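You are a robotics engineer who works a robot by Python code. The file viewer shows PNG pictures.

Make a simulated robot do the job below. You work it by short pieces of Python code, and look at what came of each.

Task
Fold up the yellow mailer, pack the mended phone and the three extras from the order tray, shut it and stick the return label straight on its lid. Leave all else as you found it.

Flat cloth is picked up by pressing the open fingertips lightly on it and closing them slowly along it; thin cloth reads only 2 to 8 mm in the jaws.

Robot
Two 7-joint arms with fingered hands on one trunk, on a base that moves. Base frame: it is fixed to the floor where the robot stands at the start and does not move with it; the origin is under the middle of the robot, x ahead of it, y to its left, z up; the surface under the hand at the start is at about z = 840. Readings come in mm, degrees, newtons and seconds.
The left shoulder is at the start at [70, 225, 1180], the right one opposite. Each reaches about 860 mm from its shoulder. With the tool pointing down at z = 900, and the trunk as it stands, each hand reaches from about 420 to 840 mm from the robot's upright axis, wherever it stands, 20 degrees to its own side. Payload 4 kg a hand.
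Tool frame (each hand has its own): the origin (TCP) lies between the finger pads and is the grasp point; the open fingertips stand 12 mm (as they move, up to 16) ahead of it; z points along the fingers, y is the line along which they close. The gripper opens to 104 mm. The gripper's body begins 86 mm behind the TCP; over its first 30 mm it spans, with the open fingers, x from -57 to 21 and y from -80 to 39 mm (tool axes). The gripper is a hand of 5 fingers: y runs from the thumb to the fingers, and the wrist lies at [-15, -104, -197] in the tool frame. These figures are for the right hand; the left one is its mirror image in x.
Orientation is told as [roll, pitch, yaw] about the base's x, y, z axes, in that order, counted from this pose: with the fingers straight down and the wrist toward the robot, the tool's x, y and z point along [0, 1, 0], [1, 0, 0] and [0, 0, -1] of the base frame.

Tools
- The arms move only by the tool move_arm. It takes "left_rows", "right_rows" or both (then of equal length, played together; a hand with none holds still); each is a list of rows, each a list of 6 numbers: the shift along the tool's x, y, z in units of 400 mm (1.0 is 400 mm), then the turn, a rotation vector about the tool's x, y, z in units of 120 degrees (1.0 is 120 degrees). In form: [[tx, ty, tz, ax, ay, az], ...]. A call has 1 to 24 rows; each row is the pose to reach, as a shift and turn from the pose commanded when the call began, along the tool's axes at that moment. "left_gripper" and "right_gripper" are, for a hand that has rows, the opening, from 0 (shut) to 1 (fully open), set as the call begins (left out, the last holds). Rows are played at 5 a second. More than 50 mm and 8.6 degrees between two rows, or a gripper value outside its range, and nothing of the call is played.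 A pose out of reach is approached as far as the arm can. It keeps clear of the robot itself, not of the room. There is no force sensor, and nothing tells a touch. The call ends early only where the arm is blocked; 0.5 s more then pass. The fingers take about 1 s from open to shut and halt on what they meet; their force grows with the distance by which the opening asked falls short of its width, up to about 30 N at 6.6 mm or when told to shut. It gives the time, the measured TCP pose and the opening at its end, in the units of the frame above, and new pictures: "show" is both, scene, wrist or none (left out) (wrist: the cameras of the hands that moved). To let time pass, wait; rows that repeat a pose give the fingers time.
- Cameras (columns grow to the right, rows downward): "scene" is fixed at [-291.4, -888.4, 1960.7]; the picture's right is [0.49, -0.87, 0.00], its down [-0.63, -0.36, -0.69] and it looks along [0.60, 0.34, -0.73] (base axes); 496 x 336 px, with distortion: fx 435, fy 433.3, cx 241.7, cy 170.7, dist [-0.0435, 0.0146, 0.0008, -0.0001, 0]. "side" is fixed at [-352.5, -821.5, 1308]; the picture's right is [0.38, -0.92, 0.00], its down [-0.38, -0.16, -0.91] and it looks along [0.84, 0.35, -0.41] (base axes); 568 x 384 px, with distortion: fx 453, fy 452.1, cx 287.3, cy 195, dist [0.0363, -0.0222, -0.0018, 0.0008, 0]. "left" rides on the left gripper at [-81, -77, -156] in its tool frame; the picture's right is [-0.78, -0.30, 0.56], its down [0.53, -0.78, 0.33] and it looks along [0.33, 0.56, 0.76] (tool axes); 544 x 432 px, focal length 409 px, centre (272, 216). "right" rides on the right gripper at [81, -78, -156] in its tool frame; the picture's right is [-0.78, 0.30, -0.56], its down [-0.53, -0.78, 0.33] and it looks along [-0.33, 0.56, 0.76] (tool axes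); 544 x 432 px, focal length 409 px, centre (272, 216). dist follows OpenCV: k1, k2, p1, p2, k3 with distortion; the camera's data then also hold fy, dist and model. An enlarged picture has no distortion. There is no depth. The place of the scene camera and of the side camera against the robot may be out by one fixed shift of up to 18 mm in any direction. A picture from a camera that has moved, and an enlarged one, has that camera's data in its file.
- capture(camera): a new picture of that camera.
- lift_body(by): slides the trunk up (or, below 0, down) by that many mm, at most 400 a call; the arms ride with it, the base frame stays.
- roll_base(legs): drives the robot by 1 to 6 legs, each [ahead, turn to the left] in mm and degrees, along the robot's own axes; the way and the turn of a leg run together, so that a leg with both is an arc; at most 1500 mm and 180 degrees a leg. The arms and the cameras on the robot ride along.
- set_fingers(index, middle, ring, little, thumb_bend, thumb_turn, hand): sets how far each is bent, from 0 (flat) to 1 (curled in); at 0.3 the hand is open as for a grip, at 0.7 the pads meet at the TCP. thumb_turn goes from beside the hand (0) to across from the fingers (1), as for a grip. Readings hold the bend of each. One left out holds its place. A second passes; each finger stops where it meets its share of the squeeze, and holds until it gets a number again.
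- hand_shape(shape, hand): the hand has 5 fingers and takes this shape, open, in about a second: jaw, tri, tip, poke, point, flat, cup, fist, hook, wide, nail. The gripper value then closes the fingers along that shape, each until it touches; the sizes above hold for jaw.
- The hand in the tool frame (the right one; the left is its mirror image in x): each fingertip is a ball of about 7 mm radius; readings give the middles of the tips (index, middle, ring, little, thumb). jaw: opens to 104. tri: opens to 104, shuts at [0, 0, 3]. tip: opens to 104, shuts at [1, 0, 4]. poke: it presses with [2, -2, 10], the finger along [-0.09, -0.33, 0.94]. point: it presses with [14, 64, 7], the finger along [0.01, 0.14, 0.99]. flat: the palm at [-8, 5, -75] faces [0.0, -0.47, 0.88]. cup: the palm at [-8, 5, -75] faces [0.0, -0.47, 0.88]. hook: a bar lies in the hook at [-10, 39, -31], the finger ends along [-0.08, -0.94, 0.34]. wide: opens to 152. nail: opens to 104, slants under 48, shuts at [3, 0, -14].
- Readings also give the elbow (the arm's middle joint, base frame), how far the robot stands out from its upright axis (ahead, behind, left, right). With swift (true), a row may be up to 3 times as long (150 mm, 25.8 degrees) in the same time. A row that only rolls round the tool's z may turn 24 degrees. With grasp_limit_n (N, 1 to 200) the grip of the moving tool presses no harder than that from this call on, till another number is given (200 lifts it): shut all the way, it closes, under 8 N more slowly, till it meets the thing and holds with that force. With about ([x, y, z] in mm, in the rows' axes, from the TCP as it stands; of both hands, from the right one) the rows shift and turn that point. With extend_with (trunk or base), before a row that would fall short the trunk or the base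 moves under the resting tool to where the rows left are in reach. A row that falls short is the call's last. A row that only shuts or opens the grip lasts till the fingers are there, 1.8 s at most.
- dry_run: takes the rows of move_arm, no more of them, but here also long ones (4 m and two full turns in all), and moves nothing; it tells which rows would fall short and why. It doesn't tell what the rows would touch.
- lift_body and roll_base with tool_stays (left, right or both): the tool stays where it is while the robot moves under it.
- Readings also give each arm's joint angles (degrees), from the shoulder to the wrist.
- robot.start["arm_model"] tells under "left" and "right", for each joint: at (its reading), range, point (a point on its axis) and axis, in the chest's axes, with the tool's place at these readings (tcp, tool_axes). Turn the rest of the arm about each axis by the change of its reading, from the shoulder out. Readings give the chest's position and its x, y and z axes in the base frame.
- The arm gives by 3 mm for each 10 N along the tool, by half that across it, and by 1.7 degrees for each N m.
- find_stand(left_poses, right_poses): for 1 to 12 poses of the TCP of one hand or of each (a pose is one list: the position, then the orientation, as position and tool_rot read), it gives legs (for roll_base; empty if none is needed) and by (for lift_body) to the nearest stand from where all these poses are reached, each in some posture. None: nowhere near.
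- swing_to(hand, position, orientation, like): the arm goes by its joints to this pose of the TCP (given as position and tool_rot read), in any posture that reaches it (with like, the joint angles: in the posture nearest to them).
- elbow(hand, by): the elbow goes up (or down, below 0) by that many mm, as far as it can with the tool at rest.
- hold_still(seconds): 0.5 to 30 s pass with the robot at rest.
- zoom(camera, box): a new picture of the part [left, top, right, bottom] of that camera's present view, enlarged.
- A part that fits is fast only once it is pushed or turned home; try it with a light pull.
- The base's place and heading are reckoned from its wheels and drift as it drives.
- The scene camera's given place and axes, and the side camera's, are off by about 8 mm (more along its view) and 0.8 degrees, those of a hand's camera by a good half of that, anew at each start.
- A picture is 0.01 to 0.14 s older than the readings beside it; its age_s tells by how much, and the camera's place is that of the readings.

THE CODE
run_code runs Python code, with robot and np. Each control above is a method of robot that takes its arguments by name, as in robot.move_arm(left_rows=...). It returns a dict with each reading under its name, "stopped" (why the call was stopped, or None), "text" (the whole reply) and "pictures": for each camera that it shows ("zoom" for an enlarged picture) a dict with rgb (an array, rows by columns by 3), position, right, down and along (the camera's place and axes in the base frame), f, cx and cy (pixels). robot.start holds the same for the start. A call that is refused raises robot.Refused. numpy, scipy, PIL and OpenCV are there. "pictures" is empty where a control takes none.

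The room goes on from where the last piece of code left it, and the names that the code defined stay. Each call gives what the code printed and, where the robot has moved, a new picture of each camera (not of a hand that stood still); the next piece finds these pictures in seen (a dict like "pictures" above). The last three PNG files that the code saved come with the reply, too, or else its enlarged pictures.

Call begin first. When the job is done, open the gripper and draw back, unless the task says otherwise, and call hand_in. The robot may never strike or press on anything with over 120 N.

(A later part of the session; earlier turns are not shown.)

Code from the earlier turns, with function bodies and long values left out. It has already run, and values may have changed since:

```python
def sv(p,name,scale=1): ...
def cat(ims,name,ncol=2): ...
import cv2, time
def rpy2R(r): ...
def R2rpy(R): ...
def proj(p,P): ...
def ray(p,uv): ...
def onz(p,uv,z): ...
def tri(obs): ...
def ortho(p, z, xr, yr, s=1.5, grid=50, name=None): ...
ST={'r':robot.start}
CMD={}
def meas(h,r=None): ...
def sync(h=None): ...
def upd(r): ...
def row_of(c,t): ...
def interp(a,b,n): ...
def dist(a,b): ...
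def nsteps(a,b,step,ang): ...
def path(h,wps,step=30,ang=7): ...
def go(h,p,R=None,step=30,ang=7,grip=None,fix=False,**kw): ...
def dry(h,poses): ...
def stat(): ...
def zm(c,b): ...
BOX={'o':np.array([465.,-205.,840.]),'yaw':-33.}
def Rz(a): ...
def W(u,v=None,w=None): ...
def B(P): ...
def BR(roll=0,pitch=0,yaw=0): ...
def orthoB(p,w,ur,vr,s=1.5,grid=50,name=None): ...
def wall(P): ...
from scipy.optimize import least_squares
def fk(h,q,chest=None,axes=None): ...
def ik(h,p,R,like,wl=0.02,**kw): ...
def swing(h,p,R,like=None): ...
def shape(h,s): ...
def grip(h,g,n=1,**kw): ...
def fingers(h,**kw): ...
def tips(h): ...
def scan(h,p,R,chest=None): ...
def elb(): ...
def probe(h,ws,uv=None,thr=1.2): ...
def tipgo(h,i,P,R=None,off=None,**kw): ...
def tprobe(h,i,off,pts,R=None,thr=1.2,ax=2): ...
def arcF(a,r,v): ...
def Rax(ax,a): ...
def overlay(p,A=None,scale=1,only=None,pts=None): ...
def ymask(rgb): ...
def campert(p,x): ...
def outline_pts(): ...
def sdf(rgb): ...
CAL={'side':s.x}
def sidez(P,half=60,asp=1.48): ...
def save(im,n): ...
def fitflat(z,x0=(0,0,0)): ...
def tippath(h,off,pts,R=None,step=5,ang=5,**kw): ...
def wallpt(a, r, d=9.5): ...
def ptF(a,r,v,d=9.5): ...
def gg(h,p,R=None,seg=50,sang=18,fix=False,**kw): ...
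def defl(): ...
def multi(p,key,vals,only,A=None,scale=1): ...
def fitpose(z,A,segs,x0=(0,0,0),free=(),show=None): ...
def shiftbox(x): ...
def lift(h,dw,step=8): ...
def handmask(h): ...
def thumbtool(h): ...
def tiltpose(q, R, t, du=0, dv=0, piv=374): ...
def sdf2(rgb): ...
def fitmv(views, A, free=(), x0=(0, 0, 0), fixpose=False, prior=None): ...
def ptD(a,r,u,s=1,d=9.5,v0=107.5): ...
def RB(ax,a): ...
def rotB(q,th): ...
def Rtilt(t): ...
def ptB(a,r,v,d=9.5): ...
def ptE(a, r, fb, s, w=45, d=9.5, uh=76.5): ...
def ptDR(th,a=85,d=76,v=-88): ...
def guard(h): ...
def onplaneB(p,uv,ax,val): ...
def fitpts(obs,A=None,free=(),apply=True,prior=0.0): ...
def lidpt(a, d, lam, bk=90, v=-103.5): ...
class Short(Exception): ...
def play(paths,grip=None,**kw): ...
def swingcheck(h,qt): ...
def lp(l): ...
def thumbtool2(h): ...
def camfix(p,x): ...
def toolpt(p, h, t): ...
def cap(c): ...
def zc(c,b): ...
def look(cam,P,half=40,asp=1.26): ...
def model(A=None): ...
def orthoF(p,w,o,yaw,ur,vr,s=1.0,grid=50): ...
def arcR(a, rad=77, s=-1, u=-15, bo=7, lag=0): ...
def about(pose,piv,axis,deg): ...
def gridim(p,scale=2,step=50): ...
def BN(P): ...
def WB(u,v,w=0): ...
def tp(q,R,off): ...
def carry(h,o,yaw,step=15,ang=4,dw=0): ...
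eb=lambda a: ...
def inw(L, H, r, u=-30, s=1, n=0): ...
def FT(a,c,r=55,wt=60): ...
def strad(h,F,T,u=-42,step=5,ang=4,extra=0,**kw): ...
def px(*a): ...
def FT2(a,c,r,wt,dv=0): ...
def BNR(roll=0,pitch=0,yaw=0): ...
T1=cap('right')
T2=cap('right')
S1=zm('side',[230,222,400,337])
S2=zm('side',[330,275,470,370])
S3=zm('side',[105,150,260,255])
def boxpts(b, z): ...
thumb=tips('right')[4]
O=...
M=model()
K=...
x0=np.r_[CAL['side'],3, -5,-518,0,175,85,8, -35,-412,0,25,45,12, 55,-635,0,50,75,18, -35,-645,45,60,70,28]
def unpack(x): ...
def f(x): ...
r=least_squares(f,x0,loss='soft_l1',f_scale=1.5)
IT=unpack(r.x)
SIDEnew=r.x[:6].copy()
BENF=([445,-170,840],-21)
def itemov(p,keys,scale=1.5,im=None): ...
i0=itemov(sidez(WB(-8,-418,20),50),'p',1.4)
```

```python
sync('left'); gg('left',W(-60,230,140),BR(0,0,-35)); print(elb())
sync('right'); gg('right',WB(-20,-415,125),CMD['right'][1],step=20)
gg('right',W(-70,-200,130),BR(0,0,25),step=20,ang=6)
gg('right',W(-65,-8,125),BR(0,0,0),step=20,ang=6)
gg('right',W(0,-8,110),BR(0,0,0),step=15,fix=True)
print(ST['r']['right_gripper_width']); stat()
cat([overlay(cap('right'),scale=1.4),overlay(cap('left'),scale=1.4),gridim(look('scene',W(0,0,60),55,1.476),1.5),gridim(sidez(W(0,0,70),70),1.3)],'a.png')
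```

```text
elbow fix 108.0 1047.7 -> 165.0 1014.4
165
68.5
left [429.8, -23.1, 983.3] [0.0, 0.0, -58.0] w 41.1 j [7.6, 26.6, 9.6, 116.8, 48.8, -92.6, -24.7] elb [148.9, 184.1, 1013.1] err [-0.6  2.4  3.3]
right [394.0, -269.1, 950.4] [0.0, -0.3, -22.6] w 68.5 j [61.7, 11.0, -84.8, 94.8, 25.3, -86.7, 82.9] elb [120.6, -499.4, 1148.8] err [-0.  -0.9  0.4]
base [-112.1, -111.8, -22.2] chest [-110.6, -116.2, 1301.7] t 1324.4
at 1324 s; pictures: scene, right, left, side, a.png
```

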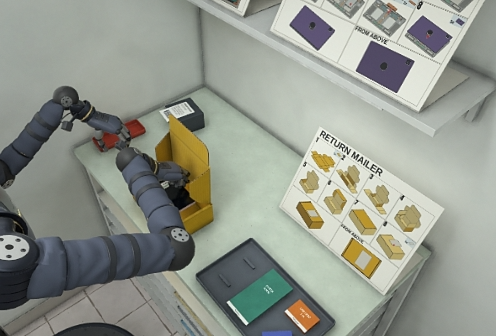

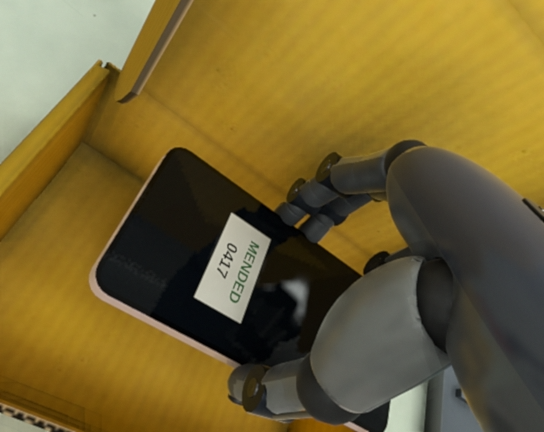

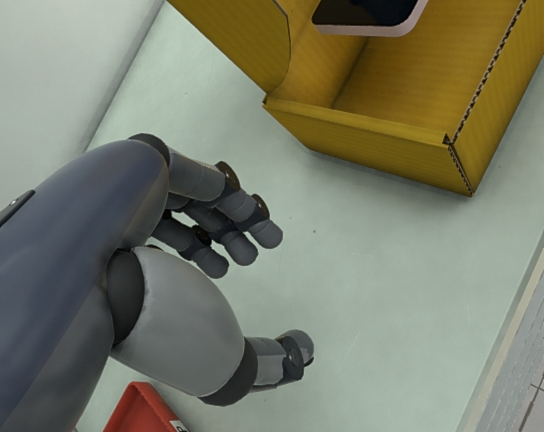

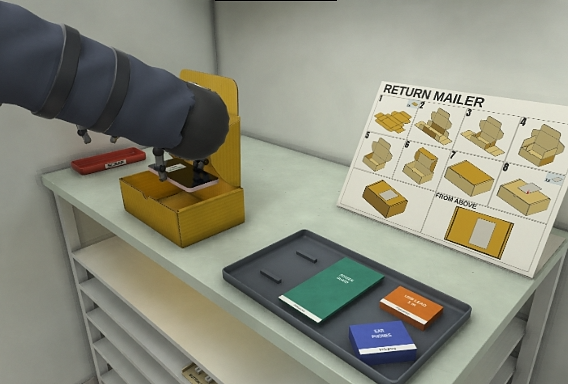

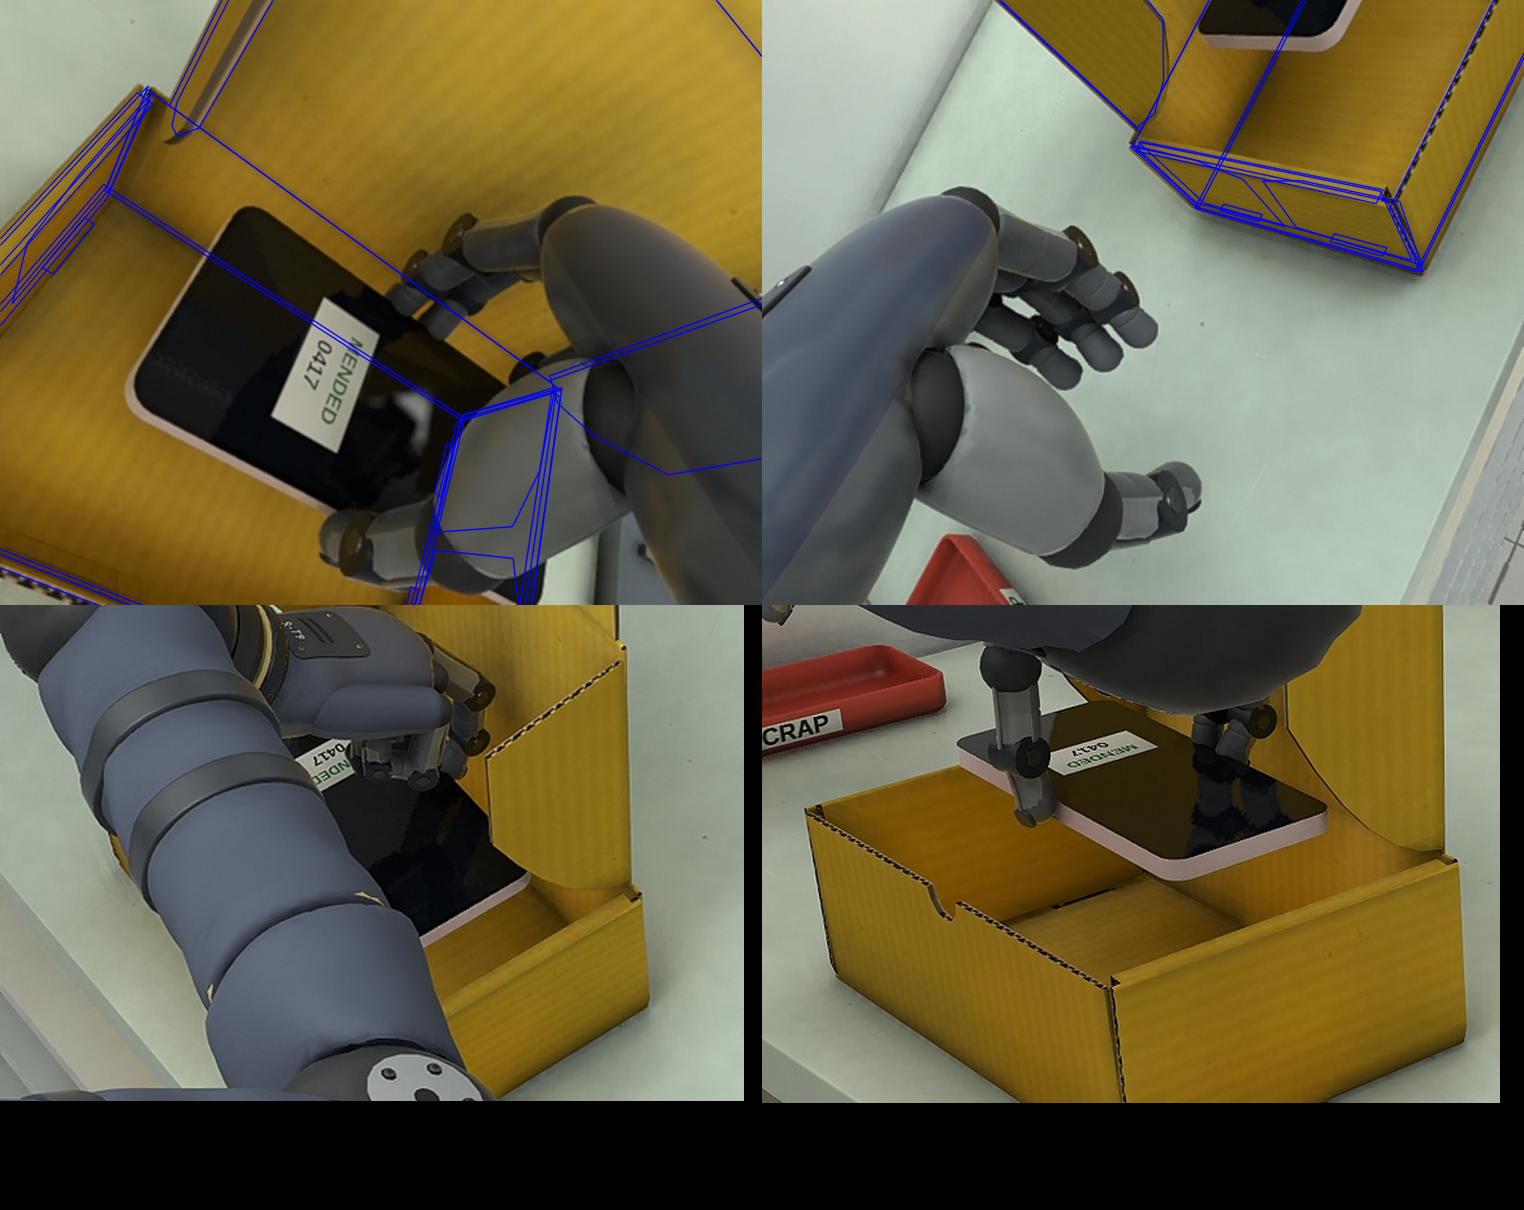

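```python
go('right',W(0,-8,40),step=12); go('right',W(0,-8,22),step=5,fix=True); go('right',W(0,-8,14),step=2); print(defl()[1],B(tips('right'))[[0,1,4]].round(1).tolist())
grip('right',0,n=4,grasp_limit_n=1); print(ST['r']['right_gripper_width'])
grip('right',0.72,n=3,grasp_limit_n=200); grip('right',0.78,n=2); print(ST['r']['right_gripper_width'])
i0=cap('right')
go('right',W(0,-8,40),step=6); go('right',W(-2,-8,115),step=20)
cat([gridim(i0,1.3),overlay(cap('right'),scale=1.3)],'a.png')
```

```text
[2.5 2.2 2.4] [[44.8, 2.2, 13.0], [43.8, -15.4, 12.7], [-39.2, -6.1, 13.5]]
71.2
83.0
at 1335 s; pictures: scene, right, side, a.png
```

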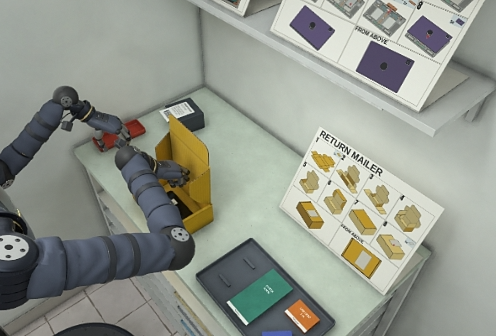

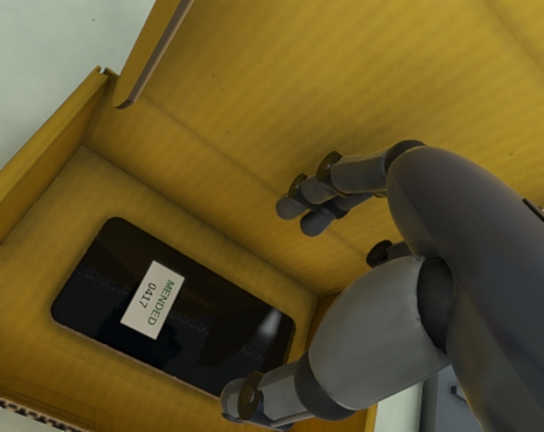

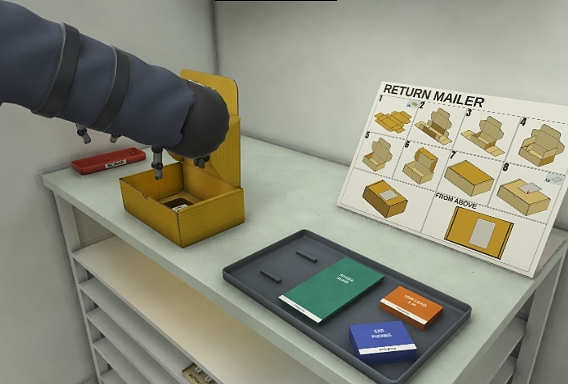

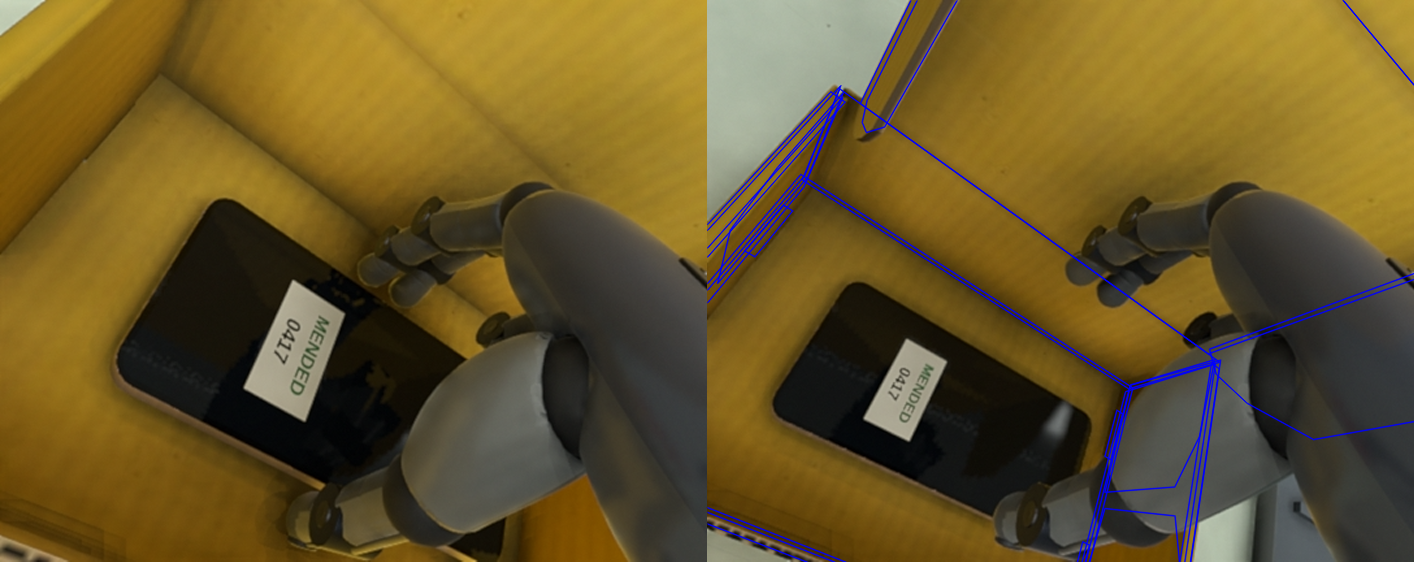

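```python
def to_tray(u,v,yaw,w=55,g=None):
    sync('right'); gg('right',W(-65,-8,130),BR(0,0,0))
    gg('right',W(-75,-200,135),BR(0,0,min(25,yaw)),grip=g)
    gg('right',WB(u-15,v+20,110),BNR(0,0,yaw))
    gg('right',WB(u,v,w),BNR(0,0,yaw),fix=True); upd(robot.hold_still(seconds=0.5))
def to_box(u,v,w=110,yaw=0):
    sync('right'); q=BN(CMD['right'][0]); gg('right',WB(q[0]-10,q[1],125),CMD['right'][1],step=20)
    gg('right',W(-70,-200,130),BR(0,0,25 if abs(R2rpy(CMD['right'][1])[2]-BOX['yaw'])>25 else 0),step=20,ang=6)
    gg('right',W(-65,v,125),BR(0,0,yaw),step=20,ang=6)
    gg('right',W(u,v,w),BR(0,0,yaw),step=15,fix=True)
to_tray(-7,-519,88.4,45,0.9)
print(ST['r']['right_gripper_width'],BN(tips('right'))[[0,1,4]].round(1).tolist()); stat()
cat([itemov(cap('right'),'gue'),itemov(sidez(WB(-8,-519,30),60),'gue',1.4)],'a.png')
```

```text
94.3 [[-15.4, -464.1, 42.1], [1.6, -466.4, 41.3], [-10.0, -573.8, 43.6]]
left [429.6, -23.3, 983.5] [0.0, 0.0, -58.0] w 41.1 j [7.7, 26.6, 9.6, 116.8, 48.8, -92.7, -24.6] elb [150.0, 181.9, 1015.5] err [-0.8  2.2  3.5]
right [251.5, -651.1, 885.8] [0.1, 0.2, 67.4] w 94.3 j [62.8, 51.6, -84.1, 57.0, 124.0, -69.0, -99.1] elb [-42.3, -655.9, 1203.0] err [-1.   0.9  0.8]
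base [-112.1, -111.8, -22.2] chest [-111.2, -116.6, 1301.0] t 1347.3
at 1347 s; pictures: scene, right, side, a.png
```

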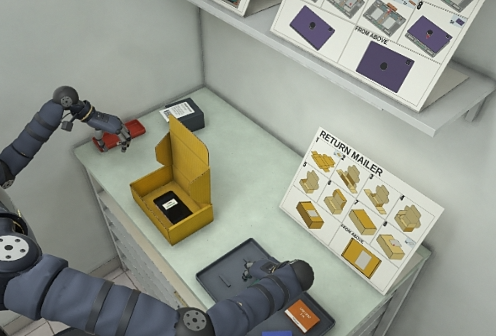

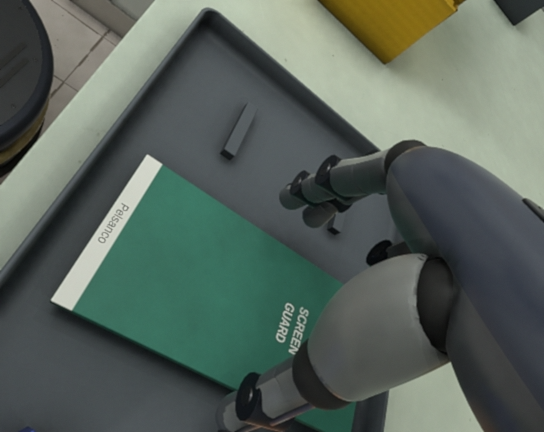

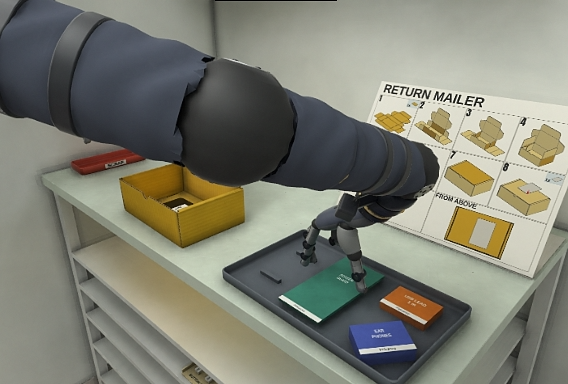

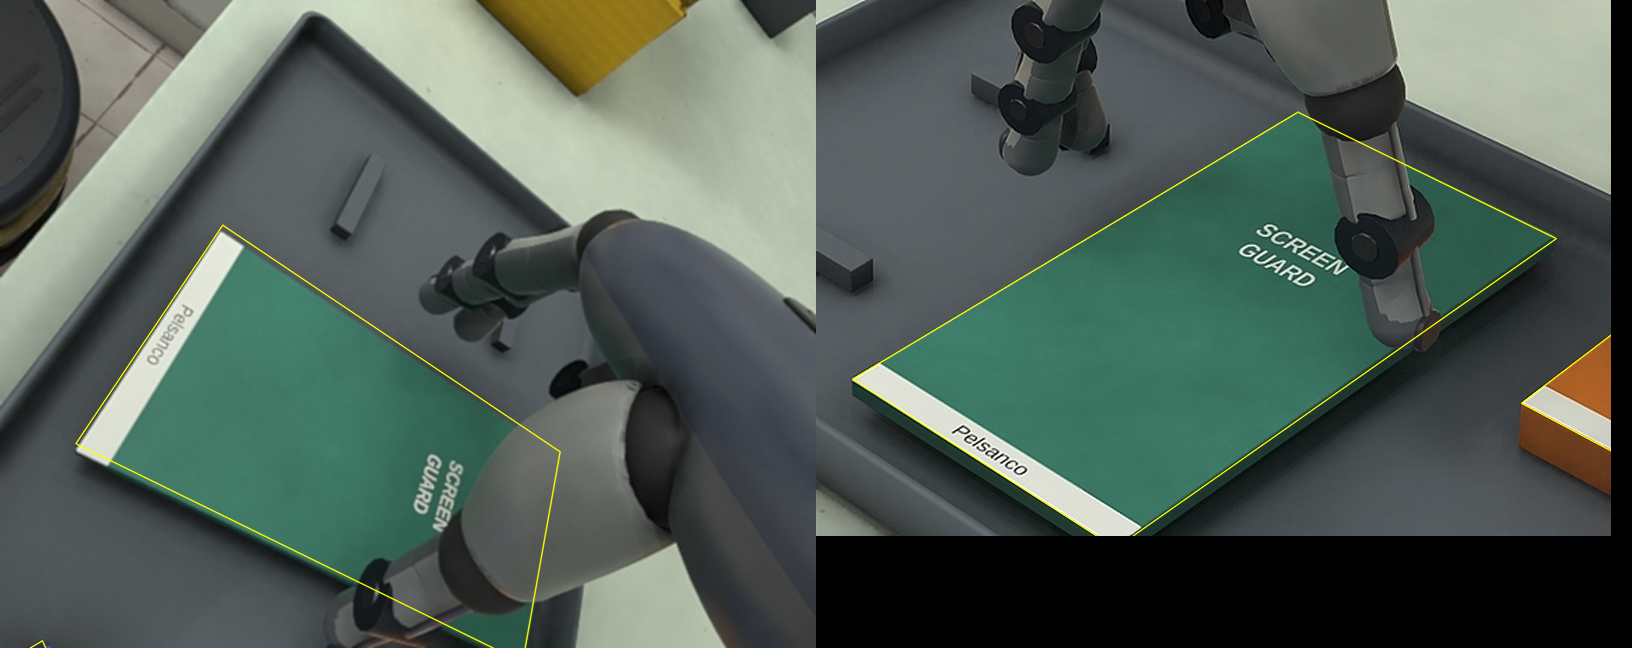

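```python
go('right',WB(-6,-520,28),step=5); go('right',WB(-6,-520,16.5),step=3); print(BN(tips('right'))[[0,1,4]].round(1).tolist(),defl()[1])
grip('right',0,n=3,grasp_limit_n=8); print(ST['r']['right_gripper_width'],BN(tips('right'))[[0,1,4]].round(1).tolist())
lift('right',22,4); print(ST['r']['right_gripper_width'])
cat([gridim(sidez(WB(-8,-519,25),55),1.4),gridim(cap('right'),1.2)],'a.png')
```

```text
[[-12.8, -466.6, 13.8], [4.3, -468.9, 13.0], [-7.3, -576.3, 15.3]] [ 0.5 -1.   1. ]
81.8 [[-12.5, -473.6, 13.5], [3.9, -474.0, 12.8], [-7.1, -569.4, 14.6]]
82.4
at 1353 s; pictures: scene, right, side, a.png
```

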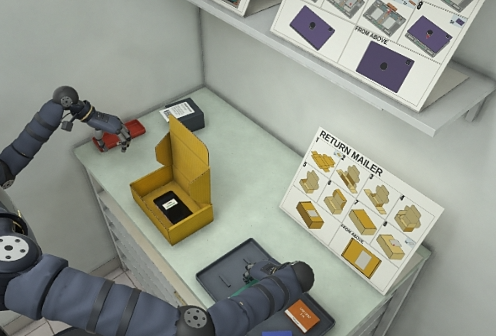

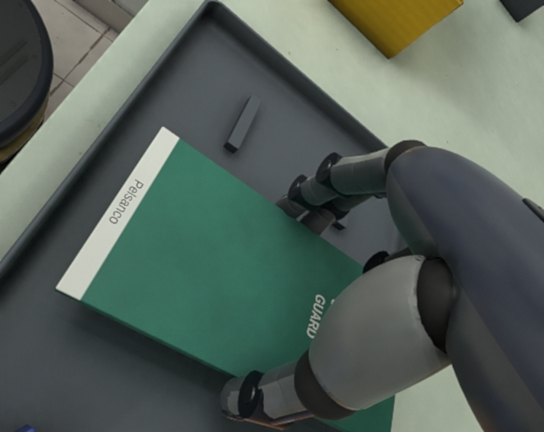

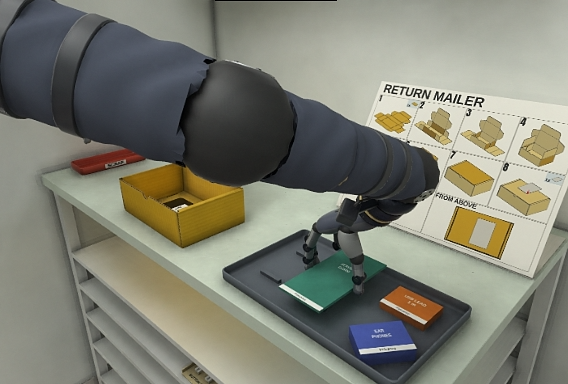

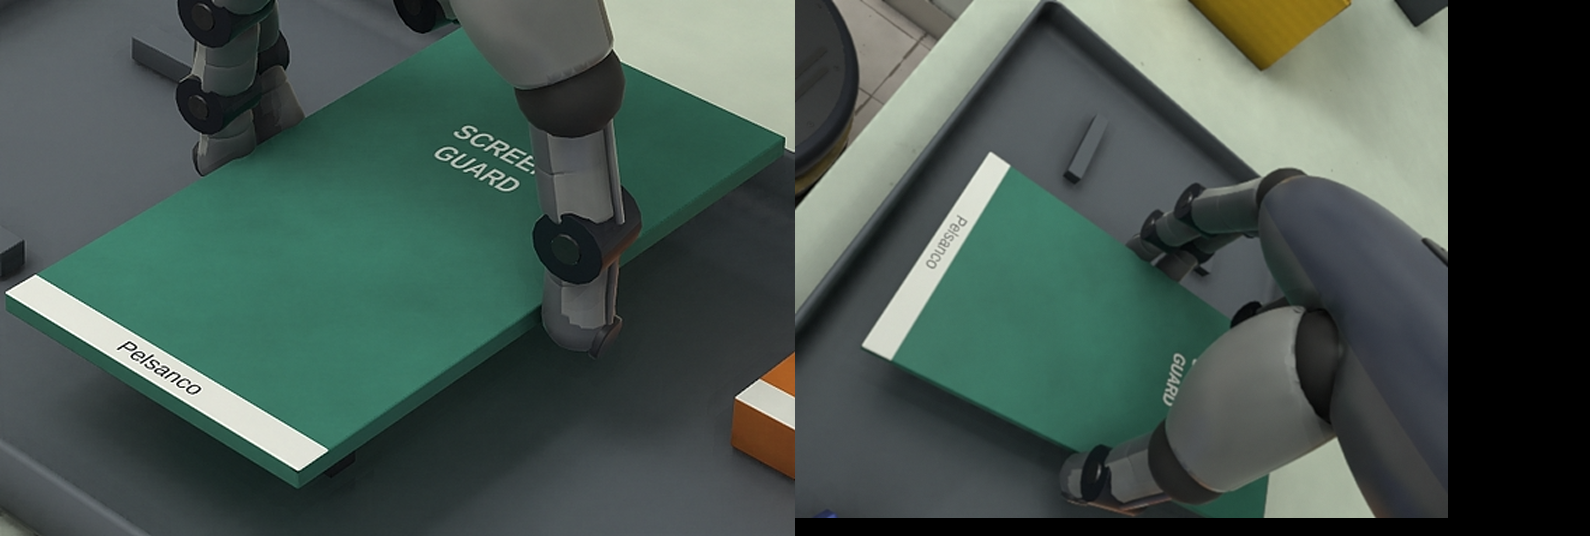

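```python
to_box(-1,-7); print(ST['r']['right_gripper_width'])
i0=overlay(cap('right'),scale=1.3)
go('right',W(-1,-7,45),step=12); go('right',W(-1,-7,27),step=5,fix=True); go('right',W(-1,-7,18.5),step=2); print(defl()[1],B(tips('right'))[[0,1,4]].round(1).tolist())
grip('right',0.87,n=3,grasp_limit_n=200); print(ST['r']['right_gripper_width'])
go('right',W(-1,-7,42),step=6); grip('right',0.62,n=2); go('right',W(-2,-8,115),step=20)
cat([i0,overlay(cap('right'),scale=1.3)],'a.png')
```

```text
82.4
[ 0.3 -0.2  0.6] [[46.3, 2.0, 15.7], [46.0, -16.2, 15.6], [-49.1, -7.3, 15.7]]
90.9
at 1377 s; pictures: scene, right, side, a.png
```

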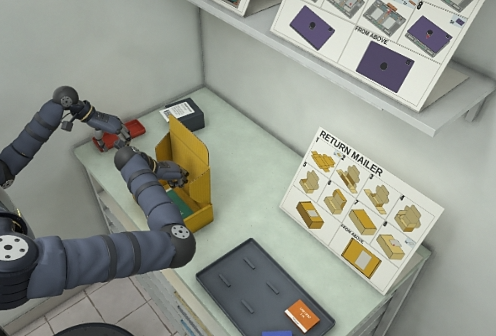

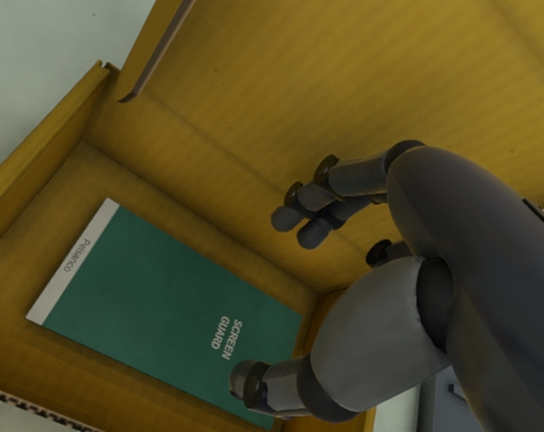

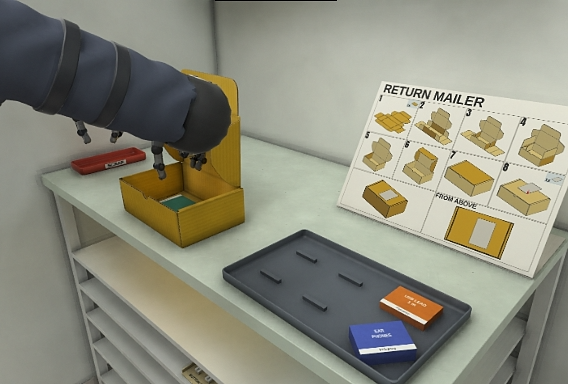

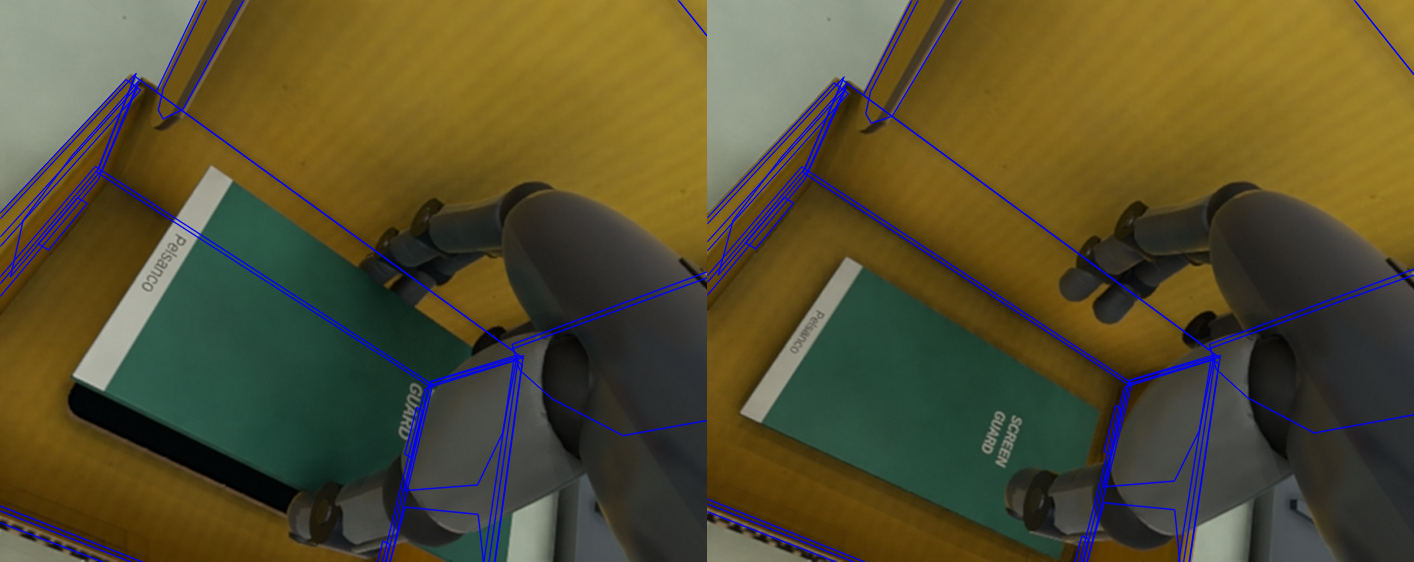

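```python
to_tray(-62.7,-646.5,51.7,55,0.66)
print(ST['r']['right_gripper_width'],BN(tips('right'))[[0,1,4]].round(1).tolist()); stat()
cat([itemov(cap('right'),'ue'),itemov(sidez(WB(-40,-640,30),60),'ue',1.4)],'a.png')
```

```text
69.8 [[-44.9, -610.5, 51.8], [-31.1, -621.7, 51.2], [-90.2, -680.5, 52.7]]
left [429.5, -23.3, 983.5] [0.0, 0.0, -58.0] w 41.1 j [7.4, 26.6, 9.5, 116.7, 48.7, -92.3, -24.9] elb [148.7, 185.5, 1016.4] err [-0.9  2.2  3.5]
right [153.3, -752.1, 895.5] [0.1, 0.3, 30.5] w 69.8 j [59.5, 73.2, -89.1, 68.8, 135.4, -47.8, -84.0] elb [-156.7, -678.8, 1244.6] err [-1.5 -1.   0.5]
base [-112.1, -111.8, -22.2] chest [-112.0, -115.6, 1303.4] t 1390.8
at 1391 s; pictures: scene, right, side, a.png
```

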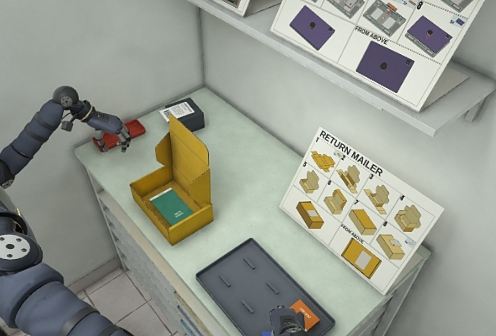

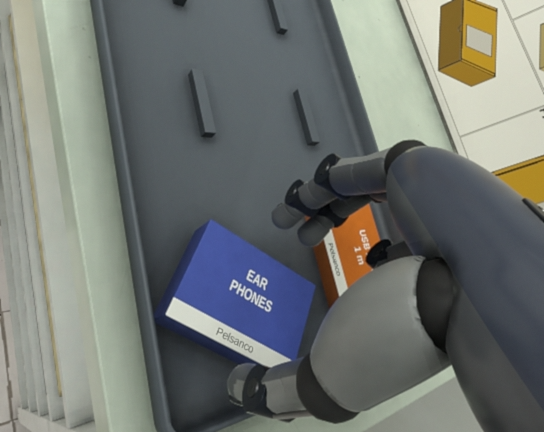

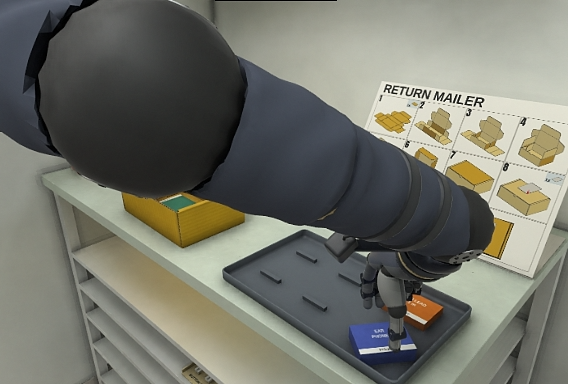

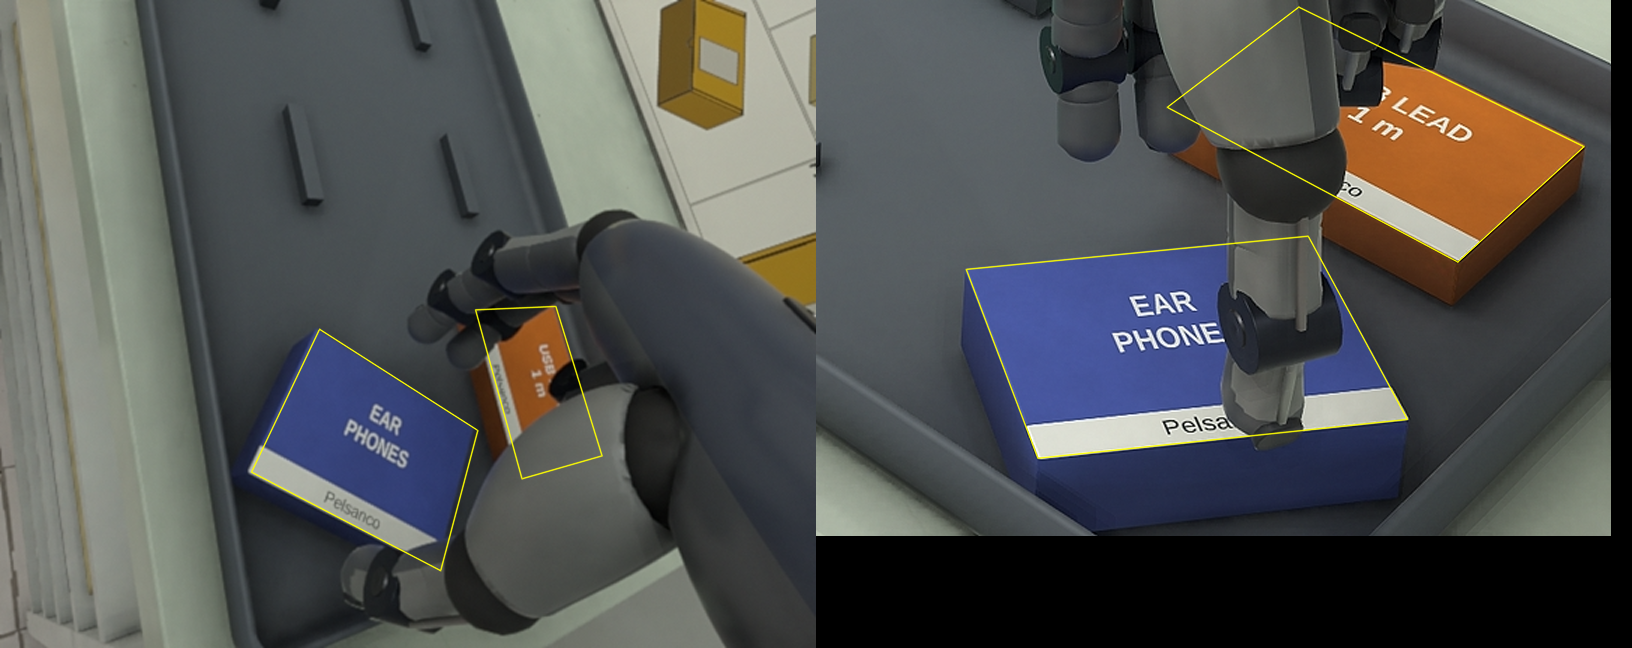

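```python
go('right',WB(-62.5,-646,36),step=6); go('right',WB(-62.5,-646,21),step=4); print(BN(tips('right'))[[0,1,4]].round(1).tolist(),defl()[1])
grip('right',0,n=3,grasp_limit_n=8); print(ST['r']['right_gripper_width'],BN(tips('right'))[[0,1,4]].round(1).tolist())
lift('right',30,5); print(ST['r']['right_gripper_width'])
i0=gridim(sidez(WB(-50,-640,35),55),1.2)
if ST['r']['right_gripper_width']>48:
    gg('right',WB(-70,-480,120),BNR(0,0,35),step=20)
    to_box(1,34); print(ST['r']['right_gripper_width'])
cat([i0,overlay(cap('right'),scale=1.3)],'a.png')
```

```text
[[-43.7, -609.3, 18.0], [-29.9, -620.5, 17.4], [-89.1, -679.3, 18.9]] [-0.  -0.8  0.7]
49.7 [[-50.7, -616.2, 17.5], [-37.3, -627.6, 18.1], [-84.3, -674.1, 18.7]]
49.3
49.7
at 1414 s; pictures: scene, right, side, a.png
```

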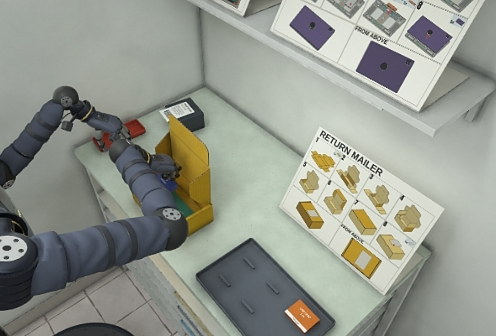

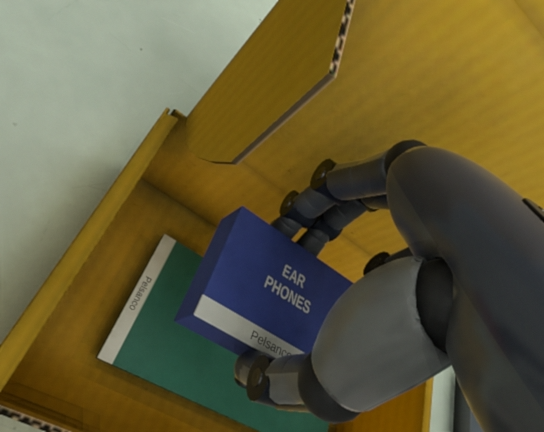

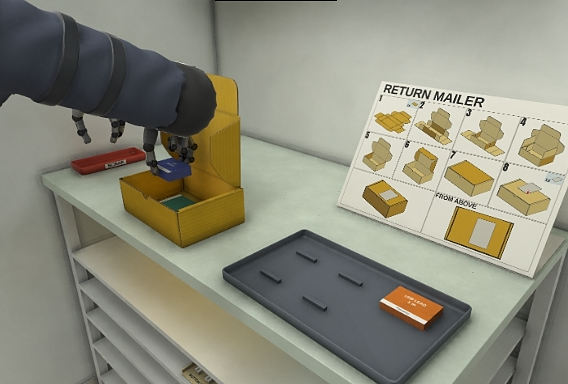

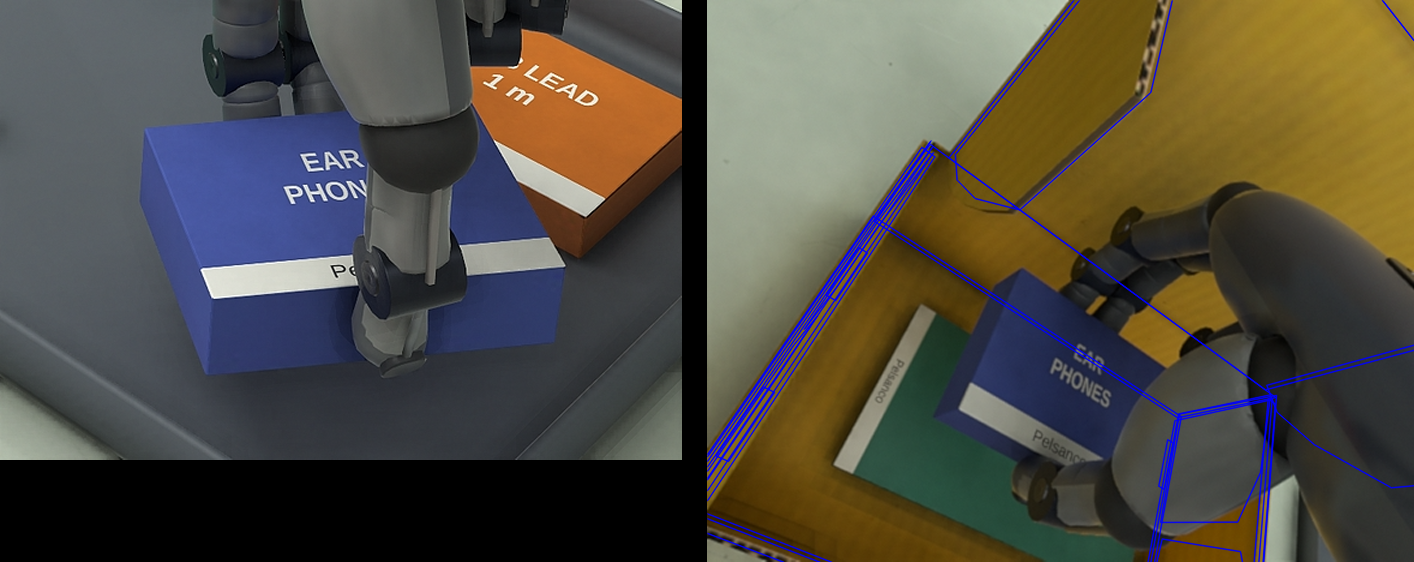

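```python
go('right',W(1,34,55),step=12); go('right',W(1,34,42),step=5,fix=True); go('right',W(1,34,33),step=2); print(defl()[1])
grip('right',0.64,n=3,grasp_limit_n=200)
go('right',W(1,34,60),step=6); go('right',W(-2,20,115),step=20)
i0=overlay(cap('right'),scale=1.3)
to_tray(34.5,-622,-1.3,50,0.62)
print(ST['r']['right_gripper_width'],BN(tips('right'))[[0,1,4]].round(1).tolist()); stat()
cat([i0,itemov(cap('right'),'u',1.3),itemov(sidez(WB(35,-630,30),50),'u',1.2)],'a.png')
```

```text
[ 1.2  1.5 -0.2]
64.3 [[74.3, -614.2, 45.9], [73.4, -631.1, 46.4], [-5.3, -621.1, 47.2]]
left [430.7, -23.6, 983.5] [0.0, 0.0, -58.0] w 41.1 j [7.7, 26.3, 9.8, 116.8, 48.6, -92.9, -24.9] elb [149.3, 181.8, 1011.9] err [0.3 1.9 3.5]
right [254.3, -762.6, 890.1] [-0.3, 0.1, -22.3] w 64.3 j [64.5, 65.8, -93.0, 77.6, 67.0, -27.2, 26.6] elb [-116.0, -673.4, 1236.0] err [-0.   0.5  0.1]
base [-112.1, -111.8, -22.2] chest [-111.3, -116.0, 1301.9] t 1437.1
at 1437 s; pictures: scene, right, side, a.png
```

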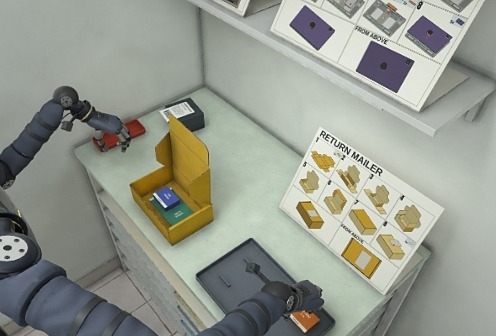

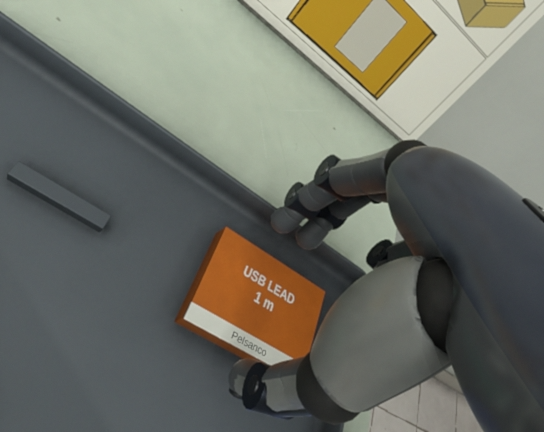

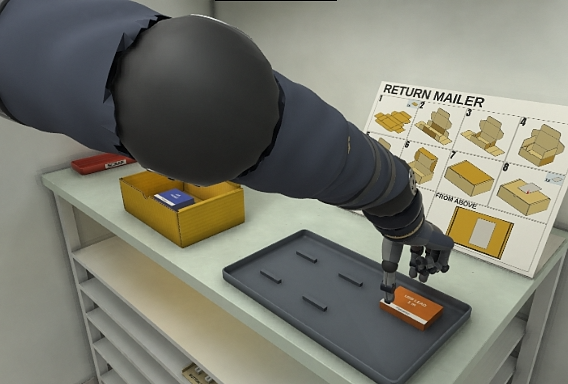

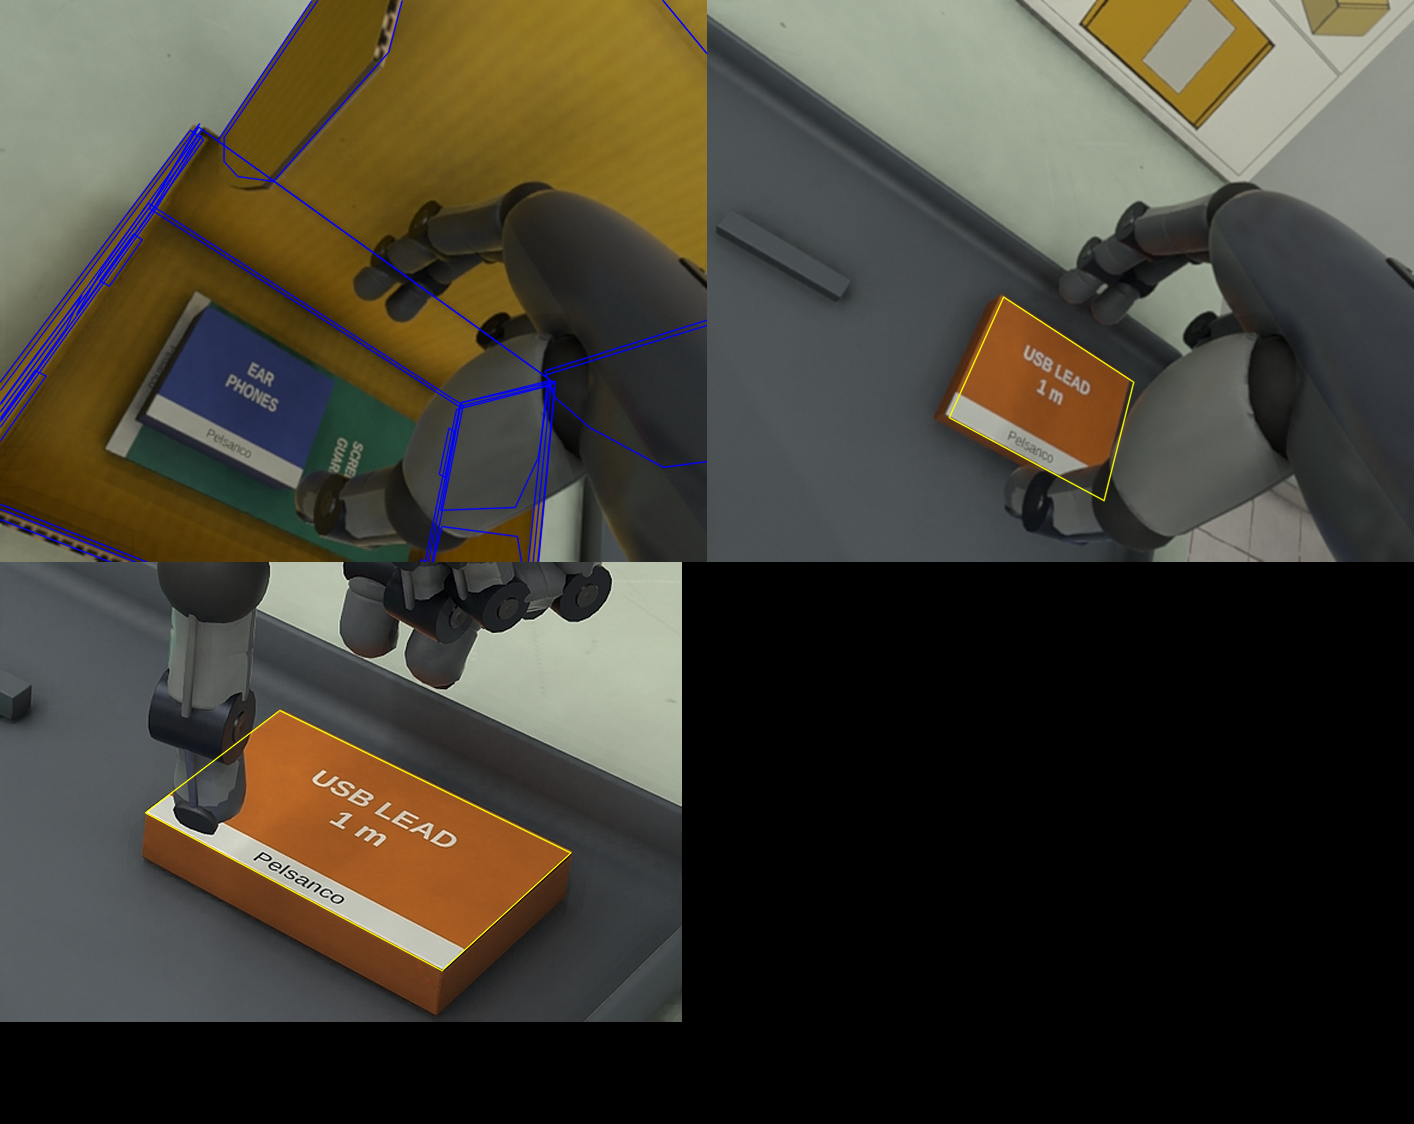

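```python
go('right',WB(35,-621,32),step=6); go('right',WB(35,-621,18),step=4); print(BN(tips('right'))[[0,1,4]].round(1).tolist(),defl()[1])
grip('right',0,n=3,grasp_limit_n=10); print(ST['r']['right_gripper_width'],BN(tips('right'))[[0,1,4]].round(1).tolist())
lift('right',30,5); print(ST['r']['right_gripper_width'])
i0=gridim(sidez(WB(35,-630,35),50),1.2)
if ST['r']['right_gripper_width']>45:
    gg('right',WB(-40,-480,120),BNR(0,0,0),step=20)
    to_box(1,-33); print(ST['r']['right_gripper_width'])
cat([i0,overlay(cap('right'),scale=1.3),gridim(look('scene',W(0,-30,60),45,1.476),1.4)],'a.png')
```

```text
[[75.3, -611.6, 14.6], [74.5, -628.5, 15.1], [-4.2, -618.6, 15.9]] [0.3 2.  0.8]
51.1 [[67.3, -612.0, 14.7], [68.7, -628.1, 16.0], [0.7, -618.4, 16.4]]
50.7
50.5
at 1459 s; pictures: scene, right, side, a.png
```

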